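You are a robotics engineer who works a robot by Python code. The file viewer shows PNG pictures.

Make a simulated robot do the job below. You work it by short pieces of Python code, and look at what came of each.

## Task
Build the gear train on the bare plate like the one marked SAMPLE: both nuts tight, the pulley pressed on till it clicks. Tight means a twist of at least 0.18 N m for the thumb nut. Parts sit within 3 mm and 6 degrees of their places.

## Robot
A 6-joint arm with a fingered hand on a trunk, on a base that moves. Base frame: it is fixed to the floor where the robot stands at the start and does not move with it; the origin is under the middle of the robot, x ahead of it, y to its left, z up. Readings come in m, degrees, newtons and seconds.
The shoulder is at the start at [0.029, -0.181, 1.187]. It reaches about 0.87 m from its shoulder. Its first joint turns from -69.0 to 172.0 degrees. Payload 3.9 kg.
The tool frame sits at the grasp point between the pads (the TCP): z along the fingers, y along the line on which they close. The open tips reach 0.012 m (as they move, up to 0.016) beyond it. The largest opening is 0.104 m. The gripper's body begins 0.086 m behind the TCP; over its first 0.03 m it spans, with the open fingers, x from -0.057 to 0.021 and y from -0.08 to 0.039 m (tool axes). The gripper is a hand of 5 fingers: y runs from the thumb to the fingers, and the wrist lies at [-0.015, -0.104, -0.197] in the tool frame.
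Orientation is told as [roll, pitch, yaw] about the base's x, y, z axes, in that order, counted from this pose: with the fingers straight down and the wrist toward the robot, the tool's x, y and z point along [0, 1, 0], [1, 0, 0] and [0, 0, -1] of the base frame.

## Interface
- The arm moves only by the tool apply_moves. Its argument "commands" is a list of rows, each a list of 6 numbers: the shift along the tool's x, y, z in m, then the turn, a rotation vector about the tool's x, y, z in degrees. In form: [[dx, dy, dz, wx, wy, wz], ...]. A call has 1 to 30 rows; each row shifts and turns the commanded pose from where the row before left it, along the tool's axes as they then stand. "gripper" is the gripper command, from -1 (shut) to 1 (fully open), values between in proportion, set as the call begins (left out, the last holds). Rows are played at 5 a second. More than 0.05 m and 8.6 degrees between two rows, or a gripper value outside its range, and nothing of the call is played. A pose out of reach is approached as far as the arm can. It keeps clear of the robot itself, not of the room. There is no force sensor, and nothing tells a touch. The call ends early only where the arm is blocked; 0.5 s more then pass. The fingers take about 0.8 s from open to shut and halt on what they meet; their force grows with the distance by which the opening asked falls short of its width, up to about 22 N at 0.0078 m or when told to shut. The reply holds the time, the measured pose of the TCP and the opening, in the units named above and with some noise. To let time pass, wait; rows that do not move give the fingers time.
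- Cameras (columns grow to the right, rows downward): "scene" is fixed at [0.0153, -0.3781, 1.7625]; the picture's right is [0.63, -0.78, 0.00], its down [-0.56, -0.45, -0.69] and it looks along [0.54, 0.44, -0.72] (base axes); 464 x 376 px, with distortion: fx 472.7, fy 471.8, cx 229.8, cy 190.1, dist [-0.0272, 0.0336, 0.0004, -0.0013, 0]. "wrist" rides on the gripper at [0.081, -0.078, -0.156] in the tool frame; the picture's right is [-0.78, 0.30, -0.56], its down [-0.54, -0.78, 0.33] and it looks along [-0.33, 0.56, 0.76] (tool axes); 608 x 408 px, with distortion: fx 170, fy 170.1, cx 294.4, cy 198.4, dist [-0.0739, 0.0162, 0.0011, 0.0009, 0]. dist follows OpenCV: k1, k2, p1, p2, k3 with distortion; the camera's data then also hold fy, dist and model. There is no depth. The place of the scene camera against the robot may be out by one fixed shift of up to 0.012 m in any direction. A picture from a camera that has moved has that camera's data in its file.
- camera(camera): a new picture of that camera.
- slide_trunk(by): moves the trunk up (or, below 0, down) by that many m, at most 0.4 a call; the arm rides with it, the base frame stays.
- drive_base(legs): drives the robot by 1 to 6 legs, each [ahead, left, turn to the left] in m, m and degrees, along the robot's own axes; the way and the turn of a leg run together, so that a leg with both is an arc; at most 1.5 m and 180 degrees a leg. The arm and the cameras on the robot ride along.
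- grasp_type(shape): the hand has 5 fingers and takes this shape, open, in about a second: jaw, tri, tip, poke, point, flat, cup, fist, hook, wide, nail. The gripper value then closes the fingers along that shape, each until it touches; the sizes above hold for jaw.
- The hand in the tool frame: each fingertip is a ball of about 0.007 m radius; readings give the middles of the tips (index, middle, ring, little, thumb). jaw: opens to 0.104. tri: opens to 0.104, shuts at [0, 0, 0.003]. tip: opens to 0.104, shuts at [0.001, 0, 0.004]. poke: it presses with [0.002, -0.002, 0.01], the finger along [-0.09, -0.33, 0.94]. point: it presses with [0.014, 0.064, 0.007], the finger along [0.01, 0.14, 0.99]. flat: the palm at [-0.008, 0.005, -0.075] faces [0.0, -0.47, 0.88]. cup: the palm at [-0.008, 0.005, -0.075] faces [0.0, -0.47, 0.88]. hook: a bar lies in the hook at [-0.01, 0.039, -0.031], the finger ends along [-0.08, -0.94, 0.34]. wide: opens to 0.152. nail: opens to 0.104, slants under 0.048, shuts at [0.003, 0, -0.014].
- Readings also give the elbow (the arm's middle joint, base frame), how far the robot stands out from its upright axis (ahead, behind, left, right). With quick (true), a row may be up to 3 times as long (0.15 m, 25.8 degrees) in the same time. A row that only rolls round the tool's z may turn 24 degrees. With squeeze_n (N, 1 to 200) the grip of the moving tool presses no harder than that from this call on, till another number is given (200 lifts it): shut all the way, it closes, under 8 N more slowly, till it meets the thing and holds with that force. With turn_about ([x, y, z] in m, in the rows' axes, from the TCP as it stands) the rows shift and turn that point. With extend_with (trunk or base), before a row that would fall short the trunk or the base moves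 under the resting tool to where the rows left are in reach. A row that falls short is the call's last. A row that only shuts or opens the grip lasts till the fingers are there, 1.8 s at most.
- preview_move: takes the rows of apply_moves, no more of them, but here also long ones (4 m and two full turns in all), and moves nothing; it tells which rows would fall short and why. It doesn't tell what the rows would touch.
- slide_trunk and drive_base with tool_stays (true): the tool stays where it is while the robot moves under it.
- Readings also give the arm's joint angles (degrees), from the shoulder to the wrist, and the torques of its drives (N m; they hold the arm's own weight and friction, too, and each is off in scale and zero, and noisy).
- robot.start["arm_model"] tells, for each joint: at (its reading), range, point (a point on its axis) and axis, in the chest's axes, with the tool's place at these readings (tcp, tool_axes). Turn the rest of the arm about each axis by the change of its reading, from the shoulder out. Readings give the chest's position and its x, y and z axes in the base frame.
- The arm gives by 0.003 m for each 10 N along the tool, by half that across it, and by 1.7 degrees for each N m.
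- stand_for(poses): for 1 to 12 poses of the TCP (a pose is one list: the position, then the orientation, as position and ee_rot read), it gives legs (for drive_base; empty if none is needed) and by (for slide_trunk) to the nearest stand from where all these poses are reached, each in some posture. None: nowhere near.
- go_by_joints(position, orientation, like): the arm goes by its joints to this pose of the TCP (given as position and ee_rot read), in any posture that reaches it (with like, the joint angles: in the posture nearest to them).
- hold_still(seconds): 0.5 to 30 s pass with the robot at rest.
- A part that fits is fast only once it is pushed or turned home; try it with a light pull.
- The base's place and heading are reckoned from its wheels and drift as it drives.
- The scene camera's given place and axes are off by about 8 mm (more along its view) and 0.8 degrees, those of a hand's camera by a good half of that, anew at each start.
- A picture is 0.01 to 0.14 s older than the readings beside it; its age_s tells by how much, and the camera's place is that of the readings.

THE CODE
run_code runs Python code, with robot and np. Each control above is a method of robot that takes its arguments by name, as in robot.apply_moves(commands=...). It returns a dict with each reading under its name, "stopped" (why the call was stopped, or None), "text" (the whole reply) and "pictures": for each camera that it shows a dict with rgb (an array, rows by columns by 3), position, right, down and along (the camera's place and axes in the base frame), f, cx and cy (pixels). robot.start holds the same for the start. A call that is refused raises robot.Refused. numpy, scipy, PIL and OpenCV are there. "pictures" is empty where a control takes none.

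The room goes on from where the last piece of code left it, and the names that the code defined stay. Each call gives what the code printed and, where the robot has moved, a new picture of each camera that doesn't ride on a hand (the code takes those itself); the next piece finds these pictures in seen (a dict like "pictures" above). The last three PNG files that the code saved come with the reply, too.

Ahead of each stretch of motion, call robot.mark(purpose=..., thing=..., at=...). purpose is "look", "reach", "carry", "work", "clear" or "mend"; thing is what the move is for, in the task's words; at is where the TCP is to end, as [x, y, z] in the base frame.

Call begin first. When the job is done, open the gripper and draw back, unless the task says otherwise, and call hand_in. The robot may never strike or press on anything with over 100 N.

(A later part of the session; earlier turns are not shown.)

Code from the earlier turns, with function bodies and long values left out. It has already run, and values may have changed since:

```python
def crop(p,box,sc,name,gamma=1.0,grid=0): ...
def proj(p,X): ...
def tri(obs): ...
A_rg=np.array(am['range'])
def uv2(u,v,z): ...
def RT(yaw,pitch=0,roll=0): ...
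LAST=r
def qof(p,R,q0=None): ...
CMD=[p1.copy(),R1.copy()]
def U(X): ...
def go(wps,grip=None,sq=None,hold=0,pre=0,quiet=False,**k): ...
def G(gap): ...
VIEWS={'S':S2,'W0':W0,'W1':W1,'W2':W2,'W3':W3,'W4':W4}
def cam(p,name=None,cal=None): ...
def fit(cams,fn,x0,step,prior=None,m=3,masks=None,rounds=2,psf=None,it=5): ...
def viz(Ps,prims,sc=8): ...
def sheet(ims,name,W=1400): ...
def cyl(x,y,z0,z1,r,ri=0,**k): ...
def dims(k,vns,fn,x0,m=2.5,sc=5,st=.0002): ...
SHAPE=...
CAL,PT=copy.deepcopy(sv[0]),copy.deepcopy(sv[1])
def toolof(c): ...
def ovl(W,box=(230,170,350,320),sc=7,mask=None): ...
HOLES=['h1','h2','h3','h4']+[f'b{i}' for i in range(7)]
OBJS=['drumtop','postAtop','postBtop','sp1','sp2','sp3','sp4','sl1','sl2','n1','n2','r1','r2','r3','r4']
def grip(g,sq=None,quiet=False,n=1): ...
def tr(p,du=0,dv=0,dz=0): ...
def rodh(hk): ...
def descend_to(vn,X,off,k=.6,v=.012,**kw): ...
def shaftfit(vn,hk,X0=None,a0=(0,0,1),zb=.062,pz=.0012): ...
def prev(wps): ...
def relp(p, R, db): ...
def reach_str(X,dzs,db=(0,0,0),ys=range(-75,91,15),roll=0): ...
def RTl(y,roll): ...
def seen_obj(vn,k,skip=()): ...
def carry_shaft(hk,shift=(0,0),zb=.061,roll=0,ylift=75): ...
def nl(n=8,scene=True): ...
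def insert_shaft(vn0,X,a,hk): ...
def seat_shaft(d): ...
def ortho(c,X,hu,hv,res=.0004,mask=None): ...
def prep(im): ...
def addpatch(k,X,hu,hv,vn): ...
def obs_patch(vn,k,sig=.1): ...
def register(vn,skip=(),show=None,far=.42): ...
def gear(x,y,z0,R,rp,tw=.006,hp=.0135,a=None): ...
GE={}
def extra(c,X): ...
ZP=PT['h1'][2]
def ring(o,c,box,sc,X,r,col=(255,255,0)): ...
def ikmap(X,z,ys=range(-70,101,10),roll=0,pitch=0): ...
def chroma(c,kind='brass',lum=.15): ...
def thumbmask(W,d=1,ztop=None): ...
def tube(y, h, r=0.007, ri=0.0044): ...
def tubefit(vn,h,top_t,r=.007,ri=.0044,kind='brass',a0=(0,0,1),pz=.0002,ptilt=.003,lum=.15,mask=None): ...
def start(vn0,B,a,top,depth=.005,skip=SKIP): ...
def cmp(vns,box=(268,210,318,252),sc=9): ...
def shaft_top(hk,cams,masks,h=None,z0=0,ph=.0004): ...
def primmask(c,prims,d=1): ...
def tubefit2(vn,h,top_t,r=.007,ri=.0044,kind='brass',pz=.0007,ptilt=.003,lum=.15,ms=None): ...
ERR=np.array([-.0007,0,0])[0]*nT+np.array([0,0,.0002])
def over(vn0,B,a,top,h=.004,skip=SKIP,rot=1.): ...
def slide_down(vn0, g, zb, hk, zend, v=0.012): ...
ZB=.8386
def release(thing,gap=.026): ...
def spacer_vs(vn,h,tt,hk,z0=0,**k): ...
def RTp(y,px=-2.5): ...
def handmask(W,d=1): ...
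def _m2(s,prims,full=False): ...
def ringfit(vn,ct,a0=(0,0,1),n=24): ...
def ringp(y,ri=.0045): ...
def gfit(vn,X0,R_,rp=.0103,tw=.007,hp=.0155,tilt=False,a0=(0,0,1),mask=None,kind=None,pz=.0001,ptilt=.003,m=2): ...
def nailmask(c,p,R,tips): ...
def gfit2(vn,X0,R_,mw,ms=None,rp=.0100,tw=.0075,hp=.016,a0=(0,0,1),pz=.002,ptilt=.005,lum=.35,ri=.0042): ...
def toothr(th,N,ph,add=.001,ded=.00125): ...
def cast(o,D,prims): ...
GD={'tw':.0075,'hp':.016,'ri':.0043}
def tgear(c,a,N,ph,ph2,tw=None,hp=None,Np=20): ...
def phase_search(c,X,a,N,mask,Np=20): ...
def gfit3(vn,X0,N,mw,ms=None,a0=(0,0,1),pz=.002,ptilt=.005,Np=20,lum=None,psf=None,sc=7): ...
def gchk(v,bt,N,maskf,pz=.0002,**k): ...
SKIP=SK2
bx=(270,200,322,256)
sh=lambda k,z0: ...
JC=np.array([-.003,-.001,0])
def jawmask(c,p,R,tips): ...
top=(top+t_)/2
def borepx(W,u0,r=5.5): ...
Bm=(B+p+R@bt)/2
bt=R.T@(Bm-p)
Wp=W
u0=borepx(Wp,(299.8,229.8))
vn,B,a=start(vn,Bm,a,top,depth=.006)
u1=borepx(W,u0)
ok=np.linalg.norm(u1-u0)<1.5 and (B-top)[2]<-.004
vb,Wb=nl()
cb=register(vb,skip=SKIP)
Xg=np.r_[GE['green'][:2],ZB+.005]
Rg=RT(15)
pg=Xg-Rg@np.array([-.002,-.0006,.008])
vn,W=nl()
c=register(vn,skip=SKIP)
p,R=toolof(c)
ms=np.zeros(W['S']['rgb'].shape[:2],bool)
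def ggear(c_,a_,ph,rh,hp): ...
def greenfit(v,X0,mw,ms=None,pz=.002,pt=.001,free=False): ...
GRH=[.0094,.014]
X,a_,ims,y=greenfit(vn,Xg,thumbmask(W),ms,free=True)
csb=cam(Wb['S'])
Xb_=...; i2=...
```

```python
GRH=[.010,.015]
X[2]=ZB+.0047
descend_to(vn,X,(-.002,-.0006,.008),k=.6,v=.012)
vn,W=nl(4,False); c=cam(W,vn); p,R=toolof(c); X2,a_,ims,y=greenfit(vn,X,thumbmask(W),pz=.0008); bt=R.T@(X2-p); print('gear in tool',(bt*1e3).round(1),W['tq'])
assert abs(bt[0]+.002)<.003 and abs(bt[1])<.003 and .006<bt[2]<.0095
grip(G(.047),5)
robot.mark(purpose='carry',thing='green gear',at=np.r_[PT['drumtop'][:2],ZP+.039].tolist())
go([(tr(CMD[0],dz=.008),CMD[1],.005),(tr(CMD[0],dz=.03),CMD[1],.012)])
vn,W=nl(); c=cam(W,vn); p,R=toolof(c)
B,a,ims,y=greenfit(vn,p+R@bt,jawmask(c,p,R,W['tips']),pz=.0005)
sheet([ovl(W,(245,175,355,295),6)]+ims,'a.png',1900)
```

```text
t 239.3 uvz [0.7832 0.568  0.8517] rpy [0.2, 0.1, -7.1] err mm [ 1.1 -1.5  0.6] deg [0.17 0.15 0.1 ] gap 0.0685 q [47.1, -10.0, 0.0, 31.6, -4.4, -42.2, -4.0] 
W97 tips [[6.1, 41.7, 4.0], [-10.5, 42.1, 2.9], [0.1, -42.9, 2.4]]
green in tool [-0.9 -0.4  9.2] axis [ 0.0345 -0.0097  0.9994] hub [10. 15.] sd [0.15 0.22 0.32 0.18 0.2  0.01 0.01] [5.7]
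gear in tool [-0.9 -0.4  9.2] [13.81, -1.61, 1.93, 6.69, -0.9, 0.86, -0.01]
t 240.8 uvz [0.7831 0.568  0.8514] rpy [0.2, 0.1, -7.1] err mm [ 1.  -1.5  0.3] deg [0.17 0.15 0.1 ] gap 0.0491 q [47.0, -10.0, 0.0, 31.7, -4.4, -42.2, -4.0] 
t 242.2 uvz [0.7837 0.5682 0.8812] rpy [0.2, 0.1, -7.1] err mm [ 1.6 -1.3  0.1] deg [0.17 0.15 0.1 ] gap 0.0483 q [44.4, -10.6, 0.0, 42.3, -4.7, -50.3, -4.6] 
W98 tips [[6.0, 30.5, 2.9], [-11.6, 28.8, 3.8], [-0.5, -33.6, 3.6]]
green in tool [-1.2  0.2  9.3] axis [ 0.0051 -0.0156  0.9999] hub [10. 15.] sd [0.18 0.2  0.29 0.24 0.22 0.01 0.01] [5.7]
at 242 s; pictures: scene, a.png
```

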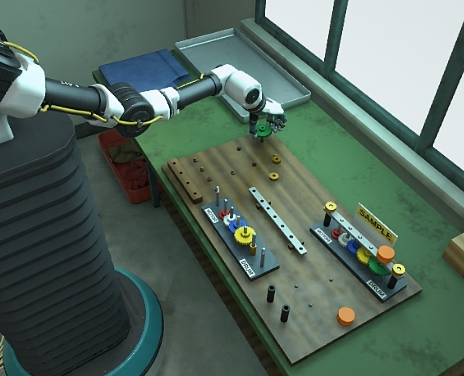

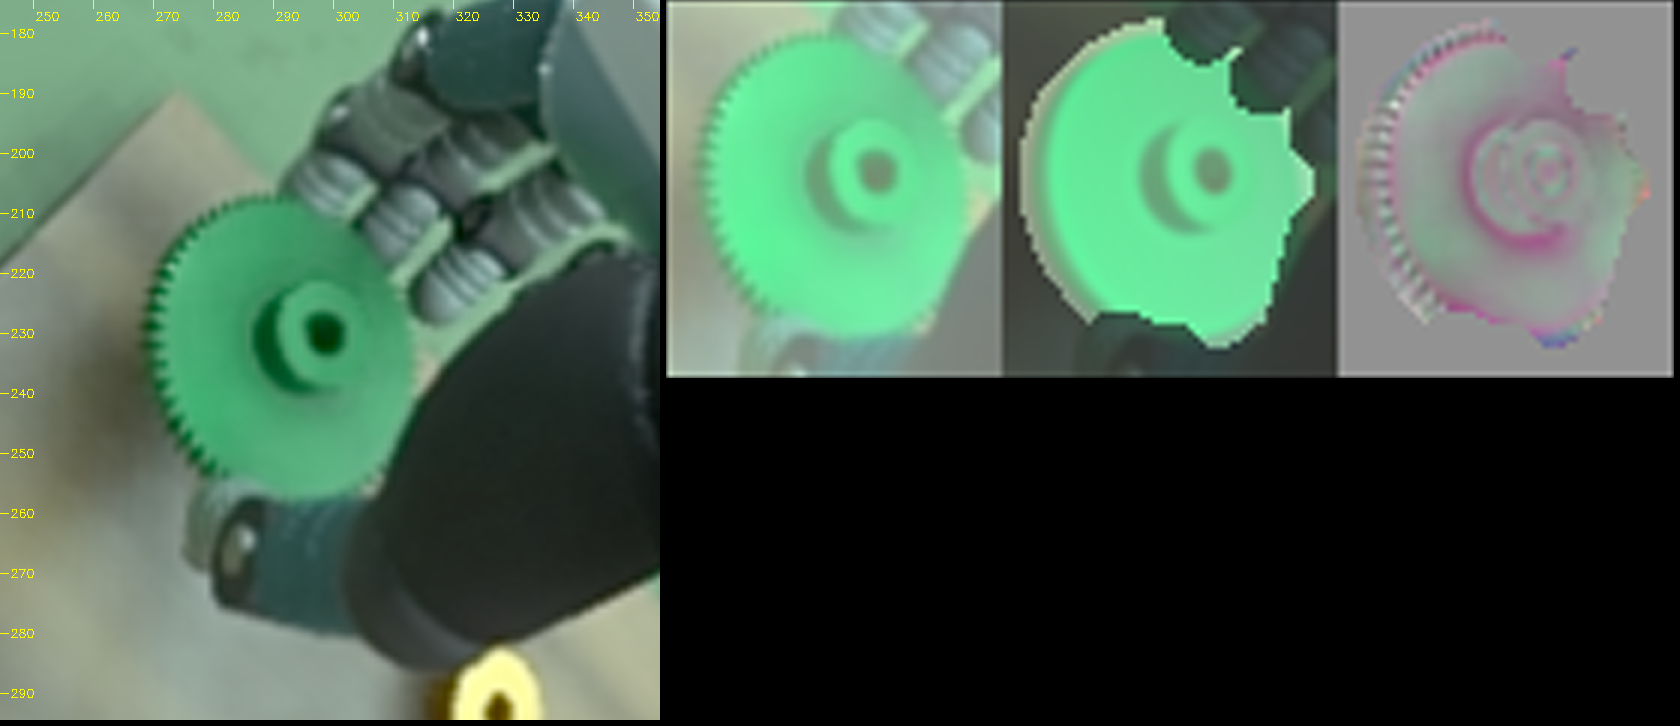

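```python
bt=R.T@(B-p); bt[2]=.009; top=PT['drumtop'].copy(); PT['drum']=np.r_[top[:2],ZP]
Rg=RT(20); ph=tr(top,dz=.005)-Rg@bt-ERR
for z in (0,.012,.02): print(qof(tr(ph,dz=z),Rg))
print(qof(tr(ph,du=.03,dv=.035,dz=.02),Rg))
```

```text
Traceback (most recent call last):
  File "code153", line 4, in <module>
    for z in (0,.012,.02): print(qof(tr(ph,dz=z),Rg))
                                 ~~~^^^^^^^^^^^^^^^^
  File "code25", line 3, in qof
    q,e=ik((np.array(p)-pcw)@Rc,Rc.T@R,LAST['joint angles'] if q0 is None else q0); m=np.minimum(q-A_rg[:,0],A_rg[:,1]-q)[JI].min(); return q.round(0),round(float(m),0),round(float(e),4)
        ~~^^^^^^^^^^^^^^^^^^^^^^^^^^^^^^^^^^^^^^^^^^^^^^^^^^^^^^^^^^^^^^^^^^^^^^^^
  File "code7", line 18, in ik
    x,Rx,P,AX=fk(q); e=np.r_[p-x,0.3*cv2.Rodrigues(R@Rx.T)[0].ravel()]
              ~~^^^
  File "code7", line 11, in fk
    return R@np.array(am['tcp'])+t, R@np.array(am['tool_axes']).T, np.array(P), np.array(AX)
                      ~~^^^^^^^
IndexError: only integers, slices (`:`), ellipsis (`...`), numpy.newaxis (`None`) and integer or boolean arrays are valid indices
at 242 s; pictures: none, as the robot has not moved
```

```python
am=robot.start['arm_model']
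for z in (0,.012,.02): print(qof(tr(ph,dz=z),Rg))
print(qof(tr(ph,du=.03,dv=.035,dz=.02),Rg))
for y_ in (10,28,35): print(y_,qof(tr(ph,dz=.012),RT(y_)))
print(A_rg)
```

```text
(array([-21.,  69.,   0., 109.,  61., -40.,   3.]), 35.0, 0.0001)
(array([-25.,  75.,   0., 111.,  62., -35.,   8.]), 33.0, 0.0001)
(array([-31.,  82.,   0., 111.,  62., -28.,  14.]), 33.0, 0.0002)
(array([ -7.,  55.,   0., 110.,  55., -58.,   1.]), 34.0, 0.0)
10 (array([-26.,  72.,   0., 113.,  48., -38.,  26.]), 31.0, 0.0001)
28 (array([-21.,  74.,   0., 108.,  74., -38.,  -9.]), 36.0, 0.0)
35 (array([-17.,  72.,   0., 106.,  83., -44., -23.]), 38.0, 0.0)
[[ -66.  170.]
 [ -23.  147.]
 [   0.    0.]
 [   2.  144.]
 [-164.  164.]
 [-115.  115.]
 [-172.  172.]]
at 242 s; pictures: none, as the robot has not moved
```

```python
Rg=RT(24); ph=tr(top,dz=.005)-Rg@bt-ERR
go([(uv2(.74,.51,.922),RT(16),.028),(tr(ph,du=.035,dv=.045,dz=.016),RT(23),.042),(tr(ph,dz=.008),Rg,.015),(ph,Rg,.005)])
vn,W=nl(); c=register(vn,skip=SKIP); p,R=toolof(c); cs=cam(W['S'])
ms=np.zeros(W['S']['rgb'].shape[:2],bool); ms[200:245,232:247]=True
B,a,ims,y=greenfit(vn,p+R@bt,jawmask(c,p,R,W['tips']),pz=.0003)
print('pred vs top',(U(p+R@bt-top)*1e3).round(2),'fit vs top',(U(B-top)*1e3).round(2))
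sheet([ovl(W,(245,175,355,295),6),crop(W['S'],(220,200,285,270),9,None,.7,10)]+ims,'a.png',1600)
```

```text
t 246.4 uvz [0.5358 0.2161 0.9409] rpy [0.2, -0.1, 1.5] err mm [-0.4 -2.6  0.5] deg [ 0.22 -0.01 -0.3 ] gap 0.0484 q [-19.9, 69.3, 0.0, 109.1, 65.9, -40.7, -2.7] 
W99 tips [[6.0, 30.5, 2.9], [-11.6, 28.8, 3.8], [-0.5, -33.6, 3.6]]
W99 n 11 rms 0.12 [] true tool [0.5358 0.2174 0.9407] vs cam [ 0.2  0.2 -0.3] vs reading [ 0.   1.4 -0.2] vs cmd [-0.4 -1.3  0.3]
green in tool [-1.1 -0.5  9.1] axis [ 0.0259 -0.0435  0.9987] hub [10. 15.] sd [0.24 0.21 0.26 0.31 0.29 0.01 0.01] [6.7]
pred vs top [ 0.34 -1.24  5.07] fit vs top [-0.35 -1.49  4.96]
at 246 s; pictures: scene, a.png
```

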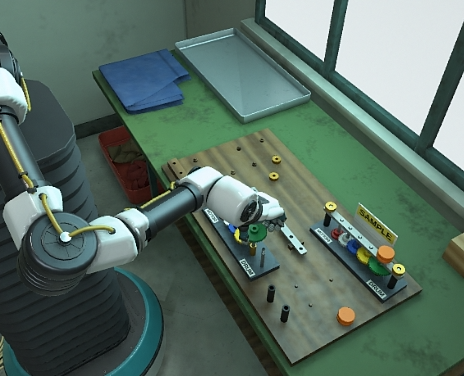

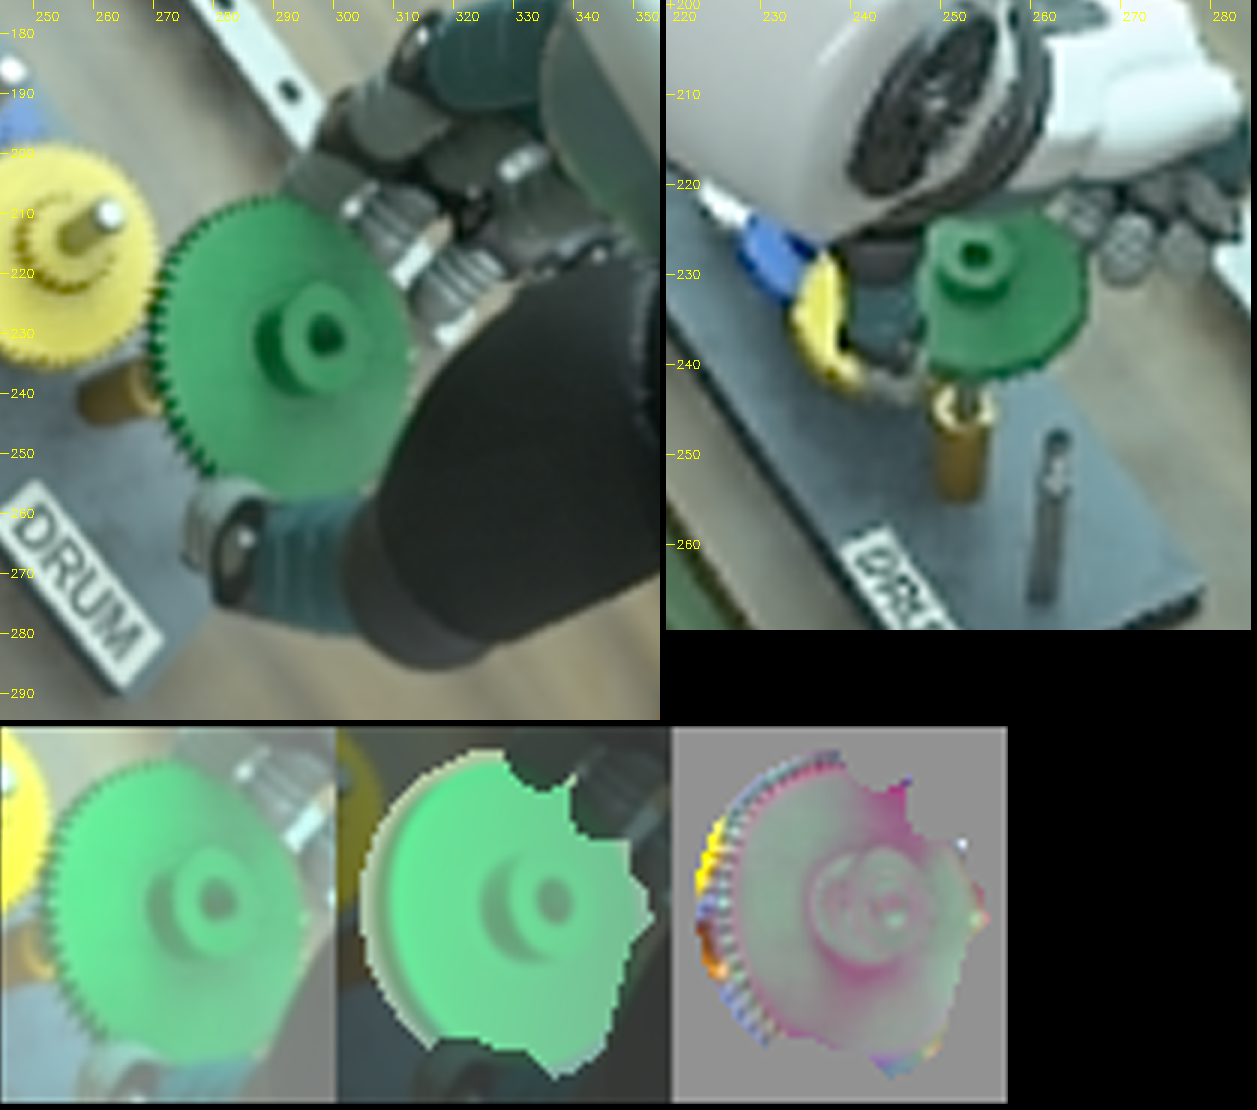

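```python
u0=borepx(W,(298.5,230.3)); us=borepx(W['S'],(253.6,227.9),3.6); Xt,res=tri([(c,u0),(cs,us)]); print('bore top vs shaft top',(U(Xt-top)*1e3).round(1),np.round(res,2))
Bm=(B+p+R@bt)/2; bt=R.T@(Bm-p); Wp=W; c_old=c
d=U(Bm-top); pn=tr(CMD[0],du=-d[0]-.0002,dv=-d[1]-.0005,dz=-.001)
go([(pn,CMD[1],.002),(tr(pn,dz=-d[2]+.001-.006),CMD[1],.003)])
vn,W=nl(); c=register(vn,skip=SKIP); p,R=toolof(c); B=p+R@bt; u1=borepx(W,u0); print((U(B-top)*1e3).round(1),W['tq'],Wp['tq'],u0,u1)
ok=np.linalg.norm(u1-u0)<1.3 and (B-top)[2]<-.004
if ok:
    vn=slide_down(vn,B,B[2],'drum',ZP+.030,v=.010)
    W=VIEWS[vn]; c=cam(W,vn); p,R=toolof(c); print('pred base',(U(p+R@bt-PT['drum'])*1e3).round(1),W['tq'])
sheet([ovl(W,(255,175,345,300),6),crop(W['rgb'],bx,10,None,.8,10),crop(128+2*(W['rgb']-Wp['rgb']),bx,10,None,1.,10)],'a.png',1700)
```

```text
bore top vs shaft top [-1.5 -1.6 21.4] [[-0.18  0.21]
 [ 0.08 -0.1 ]]
t 247.9 uvz [0.5369 0.2178 0.9306] rpy [0.2, -0.1, 1.5] err mm [ 1.  -1.8  1.2] deg [ 0.22 -0.01 -0.3 ] gap 0.0481 q [-17.7, 65.0, 0.0, 107.9, 64.4, -43.5, -5.2] 
W100 tips [[6.0, 30.5, 2.9], [-10.8, 30.5, 4.0], [-0.8, -33.4, 3.8]]
W100 n 11 rms 0.17 [] true tool [0.5363 0.2191 0.9301] vs cam [ 0.2 -0.6 -0.1] vs reading [-0.6  1.3 -0.5] vs cmd [ 0.3 -0.5  0.6]
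[ 0.5  0.3 -5.6] [4.55, 11.94, 1.88, 2.9, -1.07, 0.57, 0.04] [4.93, 12.85, 1.66, 2.66, -1.08, 0.88, -0.01] [298.8309 230.6697] [299.5204 230.8737]
off axis [0.5 0.3] down 38.8
t 249.7 uvz [0.5358 0.2184 0.8918] rpy [0.2, -0.1, 1.5] err mm [ 0.2 -0.9  1.2] deg [ 0.22 -0.01 -0.3 ] gap 0.048 q [-13.4, 55.1, 0.0, 102.8, 61.1, -47.7, -12.9] 
W101 tips [[6.2, 31.6, 3.5], [-10.8, 30.5, 4.0], [-0.4, -34.3, 3.2]]
W101 n 9 rms 0.07 [] true tool [0.5361 0.219  0.891 ] vs cam [0.2 0.3 0.4] vs reading [ 0.3  0.6 -0.8] vs cmd [ 0.5 -0.3  0.4]
pred base [ 0.2  0.3 29.7] [4.4, 10.96, 1.99, 3.48, -0.5, 0.32, 0.0]
at 250 s; pictures: scene, a.png
```

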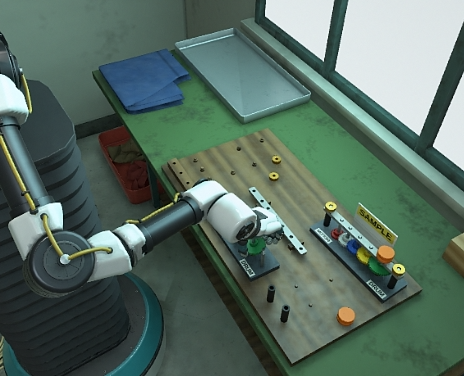

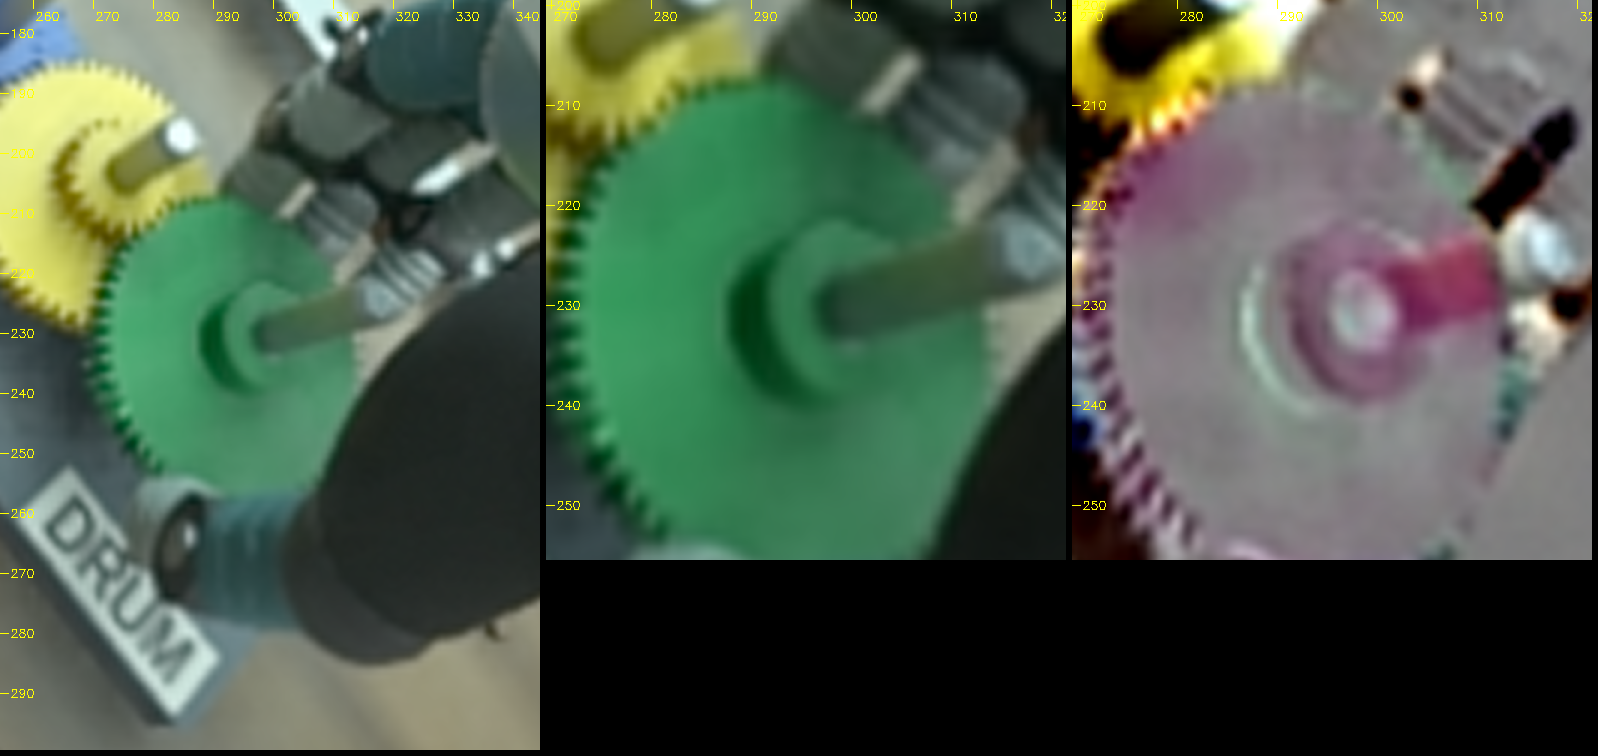

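```python
print({k:v for k,v in LAST.items() if k not in('pictures','text')})
print(am)
for name,X_,zs in [('sl1',PT['sl1'],(.883,.92,.97)),('sl2',PT['sl2'],(.883,.92,.97)),('B',PT['postBtop'],(.896,.93,.97,.98)),('A',PT['postAtop'],(.896,.93,.97))]:
    print(name)
    for y_ in range(-75,91,15):
        print(y_,[ (lambda r:(r[0][[0,1,3,4,5,6]].astype(int).tolist(),r[1]) if r[2]<.002 else None)(qof(np.r_[X_[:2],z],RT(y_))) for z in zs])
```

```text
{'stopped': None, 'time_s': 249.7, 'position': [0.5786, -0.0002, 0.8918], 'ee_rot': [0.2, -0.1, 1.5], 'finger_gap': 0.048, 'shape': 'jaw', 'fingertips': [[0.0062, 0.0316, 0.0035], [-0.0108, 0.0305, 0.004], [-0.027, 0.0248, 0.0009], [-0.0422, 0.0268, -0.0122], [-0.0004, -0.0343, 0.0032]], 'joint angles': [-13.4, 55.1, 0.0, 102.8, 61.1, -47.7, -12.9], 'joint torques': [4.4, 10.96, 1.99, 3.48, -0.5, 0.32, 0.0], 'elbow': [0.1935, 0.1109, 1.1493], "joints allow a turn about the tool's z of": [140.0, -90.0], 'trunk travel left (down, up)': [-0.443, 0.014], 'robot x, y, heading': [0.3402, 0.5396, -18.7], 'stands out': [0.465, 0.313, 0.291, 0.53], 'chest position': [0.3099, 0.5434, 1.3399], 'chest axes': [[0.9483, -0.3173, -0.0012], [0.3173, 0.9483, 0.004], [-0.0001, -0.0041, 1.0]]}
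{'at': [49.55, 103.3, 0.0, 126.7, 105.59, -89.01, 35.47], 'range': [[-66.0, 170.0], [-23.0, 147.0], [0.0, 0.0], [2.0, 144.0], [-164.0, 164.0], [-115.0, 115.0], [-172.0, 172.0]], 'point': [[0.0399, -0.1071, 0.0015], [0.0398, -0.1768, 0.0017], [0.0224, -0.2733, 0.0169], [0.0012, -0.4985, 0.0751], [0.0692, -0.4652, 0.1426], [0.225, -0.3951, 0.2734], [0.2611, -0.3954, 0.232]], 'axis': [[-0.0003, -1.0, 0.0038], [-0.6488, -0.0027, -0.761], [0.0, 0.0, 0.0], [-0.7405, 0.2327, 0.6305], [0.625, 0.5834, 0.5187], [0.437, -0.8121, 0.3867], [0.6575, -0.005, -0.7534]], 'slides': [False, False, False, False, False, False, False], 'tcp': [0.3433, -0.3813, 0.0841], 'tool_axes': [[0.0003, 1.0, -0.0064], [0.9974, 0.0002, 0.0717], [0.0717, -0.0064, -0.9974]]}
sl1
-75 [([-3, 38, 91, 2, -82, 83], 33.0), ([-4, 43, 97, 6, -87, 84], 28.0), ([-6, 51, 104, 14, -93, 88], 22.0)]
-60 [([-10, 44, 95, 8, -71, 75], 44.0), ([-12, 50, 101, 13, -75, 79], 40.0), ([-18, 65, 108, 23, -76, 88], 36.0)]
-45 [([-16, 50, 96, 14, -59, 67], 48.0), ([-21, 60, 102, 19, -60, 74], 42.0), None]
-30 [([-22, 56, 96, 23, -46, 56], 44.0), ([-32, 71, 102, 25, -43, 71], 34.0), None]
-15 [([-25, 62, 95, 36, -35, 40], 41.0), ([-44, 83, 97, 24, -22, 73], 22.0), None]
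0 [([-25, 66, 93, 57, -29, 12], 41.0), None, None]
15 [([-20, 68, 88, 84, -34, -23], 46.0), ([-35, 86, 93, 99, -19, -20], 31.0), None]
30 [([-11, 65, 79, 96, -48, -51], 55.0), ([-18, 75, 85, 105, -42, -48], 48.0), None]
45 [([1, 60, 70, 97, -64, -70], 51.0), ([-4, 67, 76, 103, -62, -66], 53.0), ([-12, 80, 81, 116, -56, -65], 48.0)]
60 [([13, 55, 59, 90, -81, -87], 34.0), ([9, 61, 66, 96, -80, -81], 35.0), ([5, 69, 73, 104, -78, -76], 37.0)]
75 [([27, 50, 44, 79, -95, -105], 20.0), ([22, 54, 55, 86, -95, -97], 20.0), ([19, 61, 64, 93, -96, -90], 19.0)]
90 [None, ([35, 49, 42, 71, -107, -116], 8.0), ([31, 54, 55, 80, -110, -106], 5.0)]
sl2
-75 [([-3, 44, 84, 8, -75, 82], 40.0), ([-5, 50, 90, 13, -79, 84], 36.0), ([-8, 59, 97, 22, -83, 89], 32.0)]
-60 [([-10, 50, 87, 14, -64, 73], 51.0), ([-14, 57, 93, 20, -66, 78], 49.0), ([-30, 81, 101, 32, -60, 98], 36.0)]
-45 [([-16, 55, 88, 21, -51, 64], 50.0), ([-23, 66, 94, 26, -51, 73], 43.0), None]
-30 [([-20, 60, 88, 32, -39, 50], 46.0), ([-33, 75, 93, 32, -34, 67], 33.0), None]
-15 [([-22, 64, 86, 49, -31, 26], 44.0), ([-40, 82, 90, 43, -18, 53], 26.0), None]
0 [([-19, 67, 82, 75, -31, -8], 47.0), ([-35, 83, 88, 83, -18, 2], 31.0), None]
15 [([-10, 66, 73, 94, -42, -41], 56.0), ([-19, 76, 79, 103, -36, -38], 47.0), None]
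30 [([2, 62, 62, 97, -58, -64], 57.0), ([-4, 69, 69, 104, -56, -60], 59.0), ([-15, 82, 74, 118, -49, -59], 46.0)]
45 [([18, 56, 46, 90, -76, -84], 39.0), ([12, 62, 56, 96, -74, -77], 41.0), ([5, 70, 65, 105, -72, -72], 43.0)]
60 [None, ([32, 55, 38, 81, -91, -98], 24.0), ([23, 62, 52, 91, -92, -88], 23.0)]
75 [None, None, ([48, 53, 27, 66, -105, -113], 10.0)]
90 [None, None, None]
B
-75 [([4, 26, 94, -11, -90, 78], 25.0), ([4, 28, 99, -8, -96, 77], 19.0), ([6, 31, 104, -6, -102, 76], 13.0), ([7, 31, 105, -5, -104, 76], 11.0)]
-60 [([-2, 30, 99, -4, -82, 69], 33.0), ([-2, 33, 104, -1, -87, 69], 28.0), ([-1, 37, 109, 3, -93, 70], 22.0), ([0, 39, 111, 4, -95, 70], 20.0)]
-45 [([-7, 36, 102, 4, -72, 60], 42.0), ([-8, 41, 107, 8, -77, 62], 37.0), ([-8, 47, 113, 13, -82, 66], 31.0), ([-8, 49, 114, 15, -83, 67], 30.0)]
-30 [([-12, 43, 104, 14, -62, 50], 40.0), ([-14, 49, 109, 18, -65, 55], 35.0), ([-18, 60, 114, 23, -66, 63], 30.0), ([-19, 64, 116, 25, -65, 67], 28.0)]
-15 [([-16, 50, 104, 26, -52, 38], 40.0), ([-19, 58, 109, 28, -52, 45], 35.0), None, None]
0 [([-17, 55, 102, 41, -44, 20], 42.0), ([-23, 66, 107, 42, -41, 30], 37.0), None, None]
15 [([-16, 59, 99, 61, -42, -5], 45.0), ([-22, 70, 104, 63, -36, 3], 40.0), None, None]
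30 [([-10, 60, 94, 78, -48, -31], 50.0), ([-15, 69, 98, 83, -44, -27], 46.0), ([-32, 94, 102, 105, -23, -27], 34.0), None]
45 [([-2, 58, 86, 87, -61, -53], 54.0), ([-5, 64, 91, 91, -58, -49], 53.0), ([-9, 74, 95, 99, -54, -46], 49.0), ([-11, 77, 96, 102, -52, -46], 48.0)]
60 [([7, 53, 78, 87, -76, -71], 39.0), ([5, 58, 83, 92, -75, -67], 40.0), ([3, 65, 87, 97, -74, -63], 41.0), ([3, 66, 88, 98, -73, -62], 42.0)]
75 [([17, 49, 69, 83, -90, -86], 25.0), ([15, 53, 75, 87, -90, -82], 25.0), ([14, 57, 80, 92, -91, -77], 24.0), ([14, 59, 81, 93, -91, -76], 24.0)]
90 [([26, 44, 60, 75, -102, -102], 13.0), ([24, 47, 66, 79, -104, -96], 11.0), ([24, 51, 72, 85, -106, -91], 9.0), ([24, 52, 74, 86, -106, -90], 9.0)]
A
-75 [([7, -12, 95, -48, -92, 73], 11.0), ([9, -13, 99, -49, -96, 69], 10.0), ([12, -14, 103, -51, -101, 63], 9.0)]
-60 [([3, -11, 101, -44, -85, 59], 12.0), ([5, -12, 105, -44, -90, 55], 11.0), ([8, -13, 109, -46, -95, 50], 10.0)]
-45 [([0, -9, 106, -36, -79, 45], 14.0), ([2, -10, 110, -36, -85, 41], 13.0), ([5, -11, 115, -37, -91, 37], 12.0)]
-30 [([-2, -5, 110, -25, -76, 31], 18.0), ([0, -6, 115, -25, -82, 28], 17.0), ([3, -6, 120, -25, -89, 25], 17.0)]
-15 [([-4, 0, 114, -11, -74, 18], 23.0), ([-2, 0, 119, -11, -81, 17], 23.0), ([1, 0, 123, -11, -89, 15], 21.0)]
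0 [([-5, 7, 116, 3, -74, 7], 28.0), ([-4, 8, 121, 4, -80, 7], 23.0), ([0, 9, 126, 5, -88, 8], 18.0)]
15 [([-5, 14, 117, 18, -73, -5], 27.0), ([-4, 16, 121, 19, -79, -2], 23.0), ([-1, 18, 126, 21, -86, 1], 18.0)]
30 [([-4, 21, 115, 33, -74, -17], 29.0), ([-3, 23, 120, 34, -78, -13], 24.0), ([-1, 27, 125, 37, -83, -8], 19.0)]
45 [([-2, 25, 112, 46, -77, -31], 32.0), ([-1, 28, 117, 48, -80, -26], 27.0), ([1, 32, 122, 51, -83, -20], 22.0)]
60 [([3, 27, 108, 56, -82, -45], 33.0), ([3, 30, 112, 58, -85, -40], 30.0), ([5, 34, 117, 62, -87, -35], 27.0)]
75 [([8, 27, 102, 61, -91, -59], 24.0), ([9, 30, 107, 65, -93, -55], 22.0), ([10, 33, 112, 69, -95, -49], 20.0)]
90 [([13, 25, 96, 63, -101, -73], 14.0), ([14, 27, 101, 67, -104, -68], 11.0), ([16, 30, 106, 71, -106, -62], 9.0)]
at 250 s; pictures: none, as the robot has not moved
```

```python
release('green gear',.066)
go([(tr(CMD[0],dz=.01),CMD[1],.008),(tr(CMD[0],dz=.056),RT(28),.025)],quiet=True)
vb,Wb=nl(); cb=register(vb,skip=SKIP)
Rg=RT(43); pg=tr(PT['sl1'],dz=-.0035)-Rg@JC
robot.mark(purpose='reach',thing='black sleeve',at=pg.tolist())
go([(uv2(.525,.15,.945),RT(40),.025),(tr(pg,dv=.004,dz=.045),Rg,.025),(tr(pg,dz=.026),Rg,.015)],grip=G(.030))
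vn,W=nl(); s_,im=seen_obj(vn,'sl1',skip=SKIP); c=cam(W,vn); p,R=toolof(c); cs=cam(W['S'])
sheet([ovl(Wb,(205,165,335,305),5),ovl(W,(225,175,365,315),5),crop(W['S'],(205,185,305,335),4,None,.7,10),im],'a.png',1900)
```

```text
W102 tips [[6.6, 41.0, 3.1], [-11.4, 40.4, 4.3], [0.0, -40.7, 3.2]]
W102 n 10 rms 0.15 [] true tool [0.5355 0.2204 0.9458] vs cam [-0.8  0.8  0.4] vs reading [ 0.6 -0.5 -1.1] vs cmd [-0.1  1.1 -0.8]
t 254.4 uvz [0.5089 0.1026 0.9088] rpy [0.2, -0.2, 20.8] err mm [ 0.1 -0.5 -0.5] deg [ 0.28 -0.01  0.  ] gap 0.0299 q [-6.3, 67.4, 0.0, 77.5, 102.6, -58.4, -63.7] 
W103 tips [[6.3, 22.0, 3.7], [-10.4, 22.0, 3.6], [-0.1, -23.6, 3.1]]
W103 n 8 rms 0.13 [] true tool [0.5101 0.1029 0.9083] vs cam [0.1 0.6 0.2] vs reading [ 1.2  0.4 -0.5] vs cmd [ 1.3 -0.1 -0.9]
sl1 seen [-2.3 -2.  21.6] map [-2.1 -1.9 21.6]
at 254 s; pictures: scene, a.png
```

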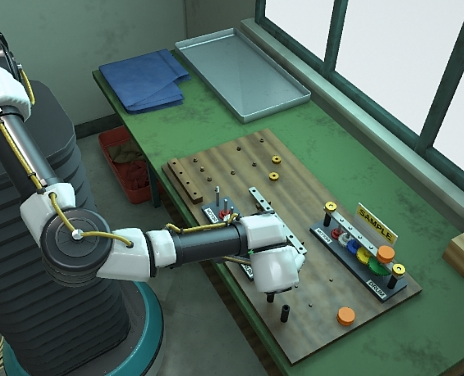

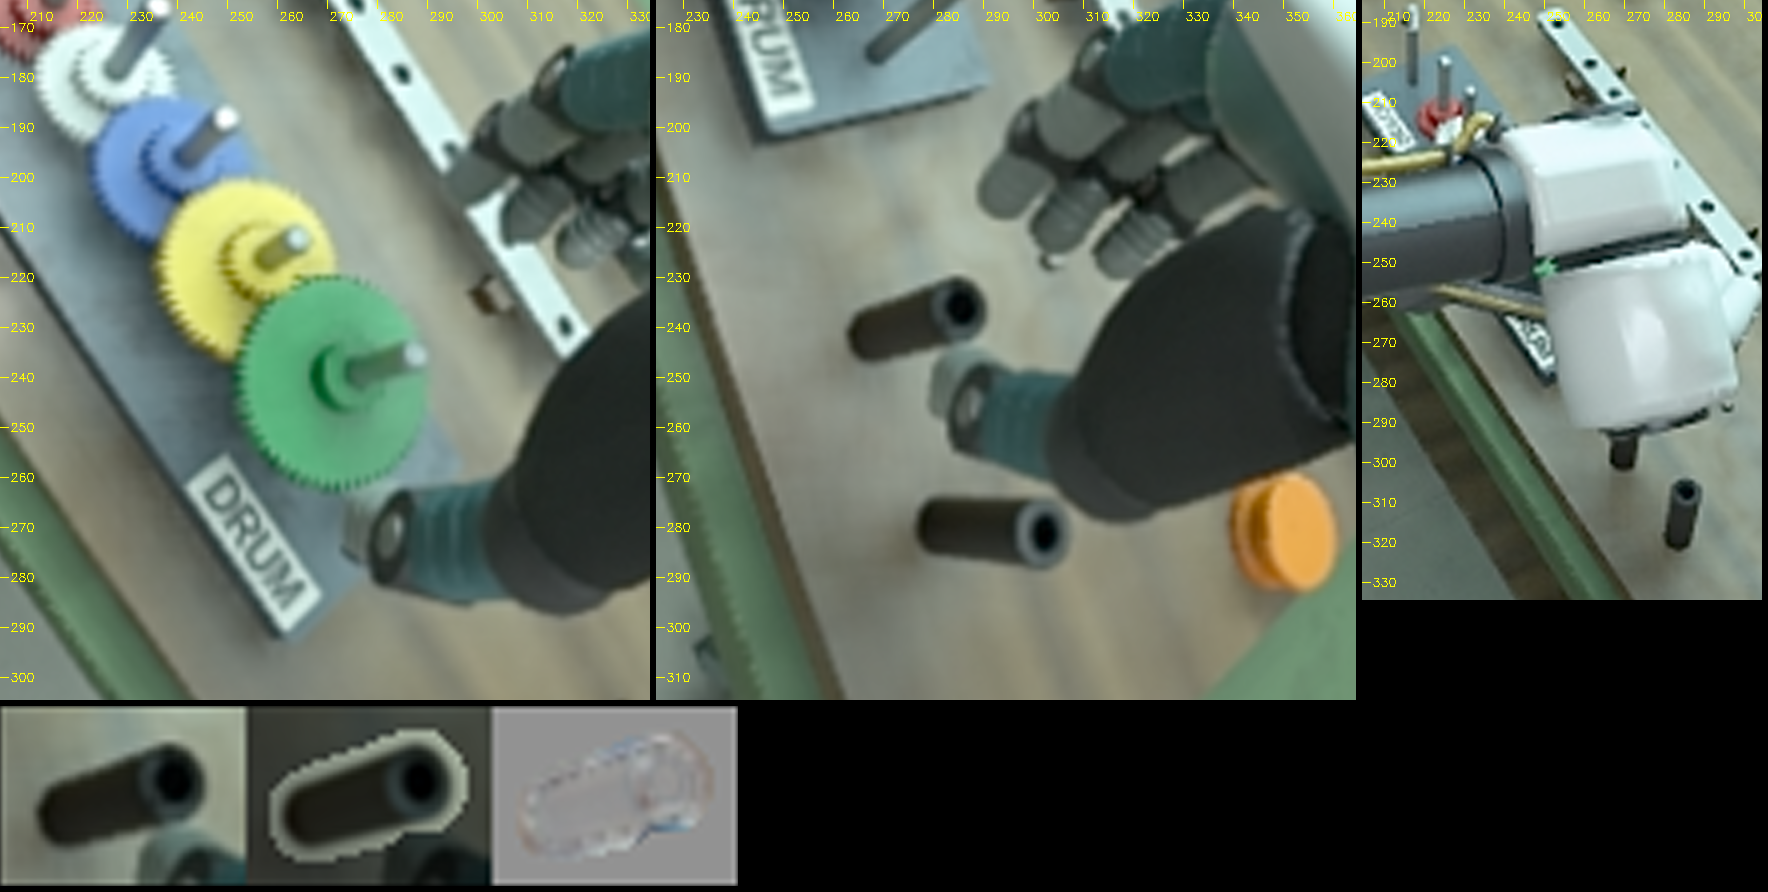

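```python
print(SHAPE['sl1'](PT['sl1']) if callable(SHAPE['sl1']) else SHAPE['sl1'], PT['sl1'],PT['sl2'],OBJS,HOLES)
```

```text
(0.047, 0.0077, 0.0042) [ 0.5101 -0.1     0.8868] [ 0.4891 -0.1505  0.8868] ['postAtop', 'postBtop', 'sl1', 'sl2'] ['b0', 'b1', 'b2', 'b3', 'b4', 'b5', 'b6']
at 254 s; pictures: none, as the robot has not moved
```

```python
descend_to(vn,PT['sl1'],(-.0028,-.001,-.0035),k=.6,v=.012)
vn,W=nl(4,False); c=register(vn,skip=SKIP+['sl1']); p,R=toolof(c); tt=R.T@(PT['sl1']-p); print('sleeve top in tool',(tt*1e3).round(1))
assert abs(tt[0]+.0028)<.002 and abs(tt[1]+.001)<.002 and -.006<tt[2]<-.001
grip(-1,5); OBJS.remove('sl1')
robot.mark(purpose='carry',thing='black sleeve',at=np.r_[PT['postBtop'][:2],ZP+.049].tolist())
go([(tr(CMD[0],dz=.008),CMD[1],.005),(tr(CMD[0],dz=.025),CMD[1],.012)])
vn,W=nl(); c=register(vn,skip=SKIP); p,R=toolof(c)
B,a,ims=tubefit(vn,.048,tt,r=.0077,ri=.0042,kind=None,pz=.0004,mask=jawmask(c,p,R,W['tips']))
sheet([ovl(W,(245,175,355,295),6)]+ims,'a.png',1900)
```

```text
t 255.5 uvz [0.511  0.1016 0.8844] rpy [0.2, -0.2, 20.8] err mm [ 2.9 -1.4  0.6] deg [ 0.28 -0.01  0.  ] gap 0.0299 q [-3.2, 62.6, 0.0, 73.8, 98.4, -60.3, -66.0] 
W104 tips [[6.3, 22.0, 3.7], [-10.4, 22.0, 3.6], [-0.1, -23.6, 3.1]]
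W104 n 9 rms 0.13 [] true tool [0.5096 0.1034 0.8838] vs cam [0.2 0.9 0.1] vs reading [-1.4  1.8 -0.6] vs cmd [ 1.4  0.4 -0. ]
sleeve top in tool [-2.7 -1.8 -3. ]
t 256.9 uvz [0.5084 0.1023 0.8839] rpy [0.1, -0.2, 20.8] err mm [ 0.3 -0.7  0.1] deg [ 0.21 -0.08  0.  ] gap 0.007 q [-3.1, 62.5, 0.0, 73.7, 98.3, -60.4, -66.1] 
t 258.3 uvz [0.5085 0.1018 0.9088] rpy [0.1, -0.2, 20.8] err mm [ 0.4 -1.2 -0. ] deg [ 0.21 -0.08  0.  ] gap 0.007 q [-7.3, 68.0, 0.0, 78.0, 103.3, -57.6, -63.7] 
W105 tips [[5.8, 11.8, 3.2], [-11.3, 9.8, 5.0], [-0.4, -12.0, 2.9]]
W105 n 9 rms 0.09 [] true tool [0.5083 0.1035 0.9085] vs cam [-1.3  1.4 -0. ] vs reading [-0.2  1.7 -0.3] vs cmd [ 0.2  0.4 -0.3]
tool top [-3.4  0.7 -2.9] bottom [-0.6 -2.8 44.9] axis [0.0923 0.0052 0.9957] sd [0.35 0.16 0.33 0.2  0.1 ] rms [4.8]
at 258 s; pictures: scene, a.png
```

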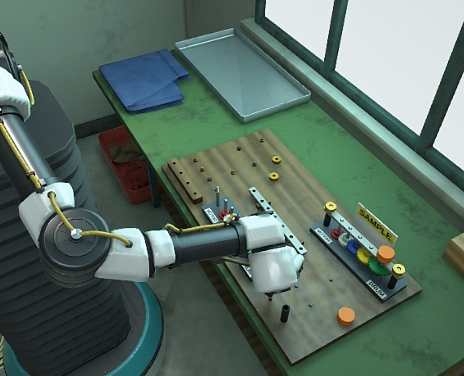

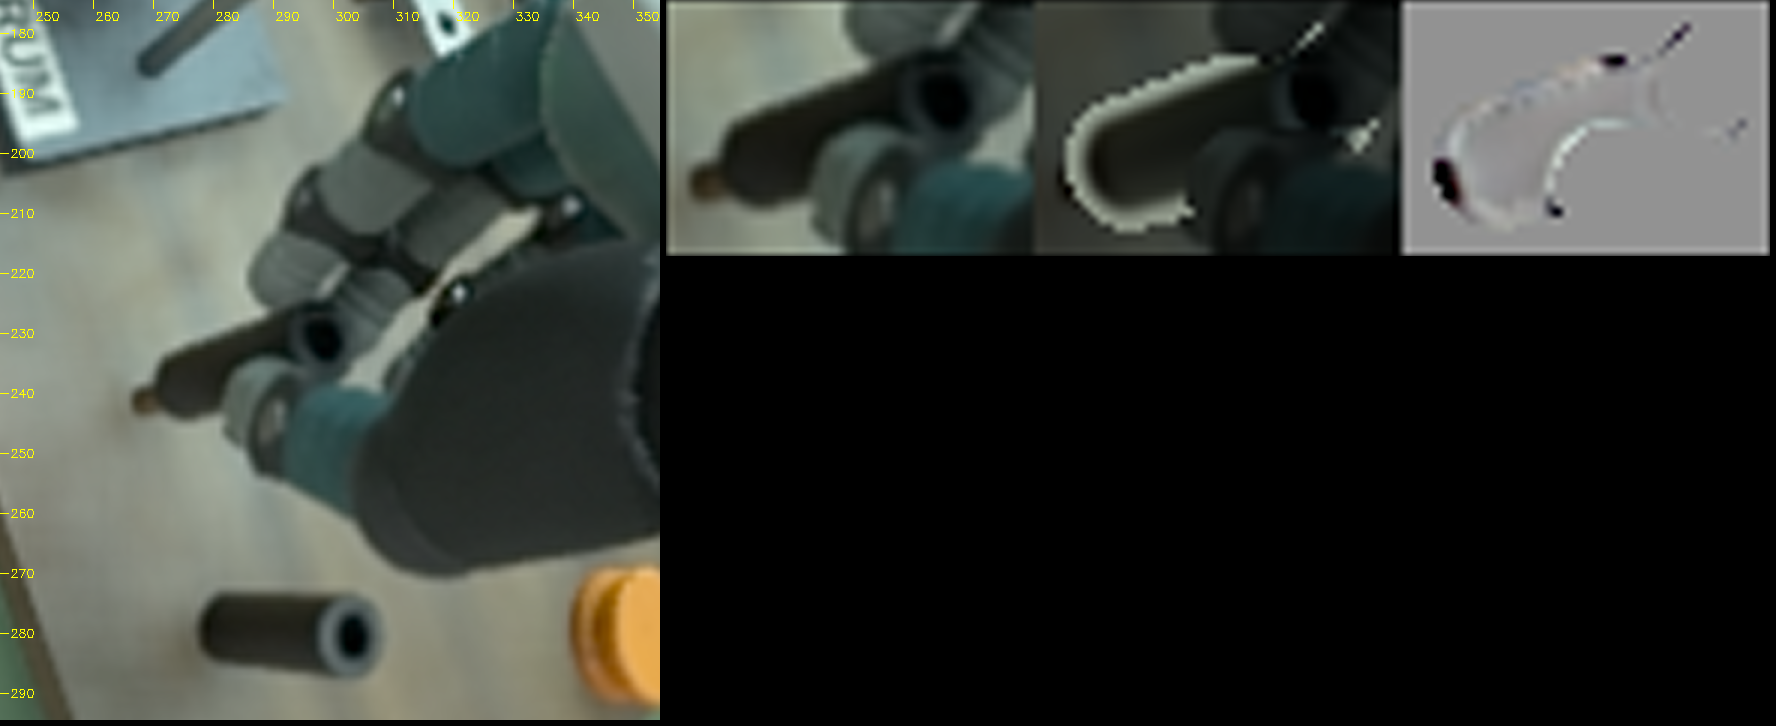

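```python
x,i1=dims('sl2',['W103','W104','W105'],lambda x:[cyl(x[0],x[1],x[2]+ZB,x[3]+ZB,x[4],x[5])],[*PT['sl2'][:2],0,.048,.0077,.0042])
cs=cam(W['S']); print(proj(cs,B)[0], proj(cs,PT['sl1']*[1,1,0]+[0,0,ZB+.025])[0])
sheet([crop(W['S'],(250,275,300,330),12,None,.7,5),crop(VIEWS['W103']['S'],(250,275,300,330),12,None,.7,5)]+i1,'a.png',1500)
```

```text
sl2 ['W103', 'W104', 'W105'] uv [0.5098 0.0452] [-1.3 47.9  7.7  4.3] +- [0.1  0.13 0.27 0.21 0.03 0.05] rms [2.6 2.7 3.2]
[268.9914 293.4768] [270.5574 293.1652]
at 258 s; pictures: a.png
```

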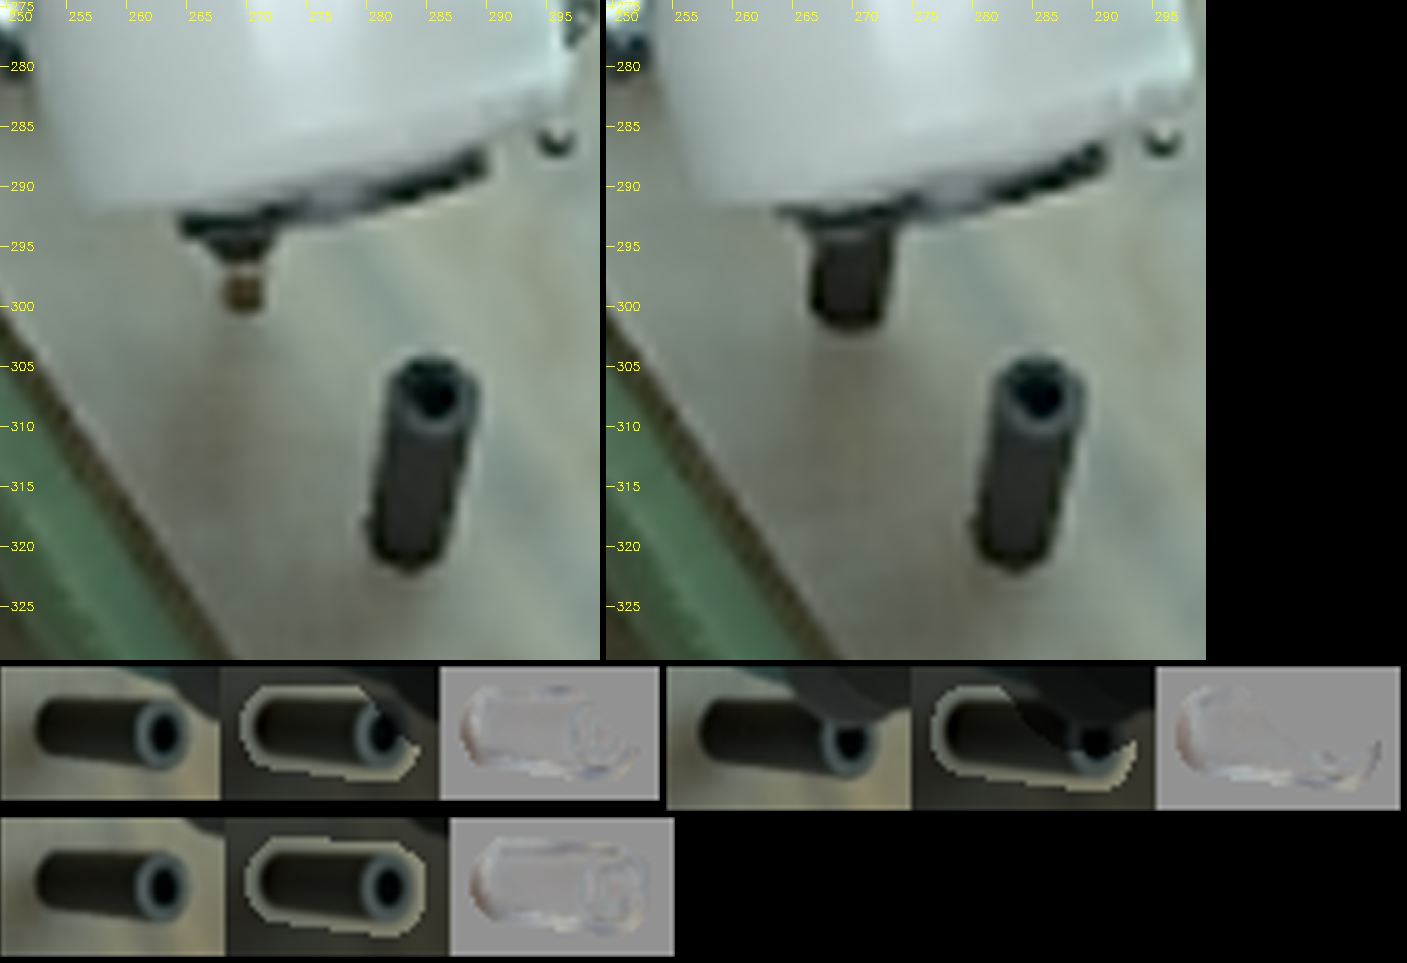

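```python
def slmask(v):
    W_=VIEWS[v]; c_=cam(W_,v); p_,R_=toolof(c_); tp=p_+W_['tips']@R_.T
    return primmask(c_,[dict(ball=tp[4]+R_@[0,0,.001],r=.0082),dict(ball=tp[4]+R_@[0,-.003,-.008],r=.008)],0)|thumbmask(W_,d=0)
def darkfit(v,tt,h=.048,extra=None,pz=.0003,a0=(0,0,1)):
    m=slmask(v); m=m if extra is None else m|extra
    return tubefit(v,h,tt,r=.0077,ri=.0043,kind=None,pz=pz,mask=m,a0=a0)
B0,a0,i0=darkfit('W104',tt)
pin=np.zeros(W['rgb'].shape[:2],bool); pin[237:246,264:271]=True
fm=primmask(c,[dict(ball=p+R@W['tips'][0],r=.0078)],0)
B1,a1,i1=darkfit('W105',tt,extra=pin|fm)
bx2=(262,210,312,254)
sheet([crop(VIEWS['W104']['rgb'],bx2,14,None,.5,5),crop(W['rgb'],bx2,14,None,.5,5)]+i0+i1,'a.png',1500)
```

```text
tool top [-2.9 -1.7 -2.6] bottom [-2.5 -2.3 45.3] axis [ 0.0147 -0.002   0.9999] sd [0.13 0.07 0.16 0.06 0.04] rms [2.7]
tool top [-3.5  0.4 -3.1] bottom [-0.5 -2.8 44.7] axis [ 0.0921 -0.0027  0.9958] sd [0.26 0.15 0.26 0.14 0.09] rms [4.5]
at 258 s; pictures: a.png
```

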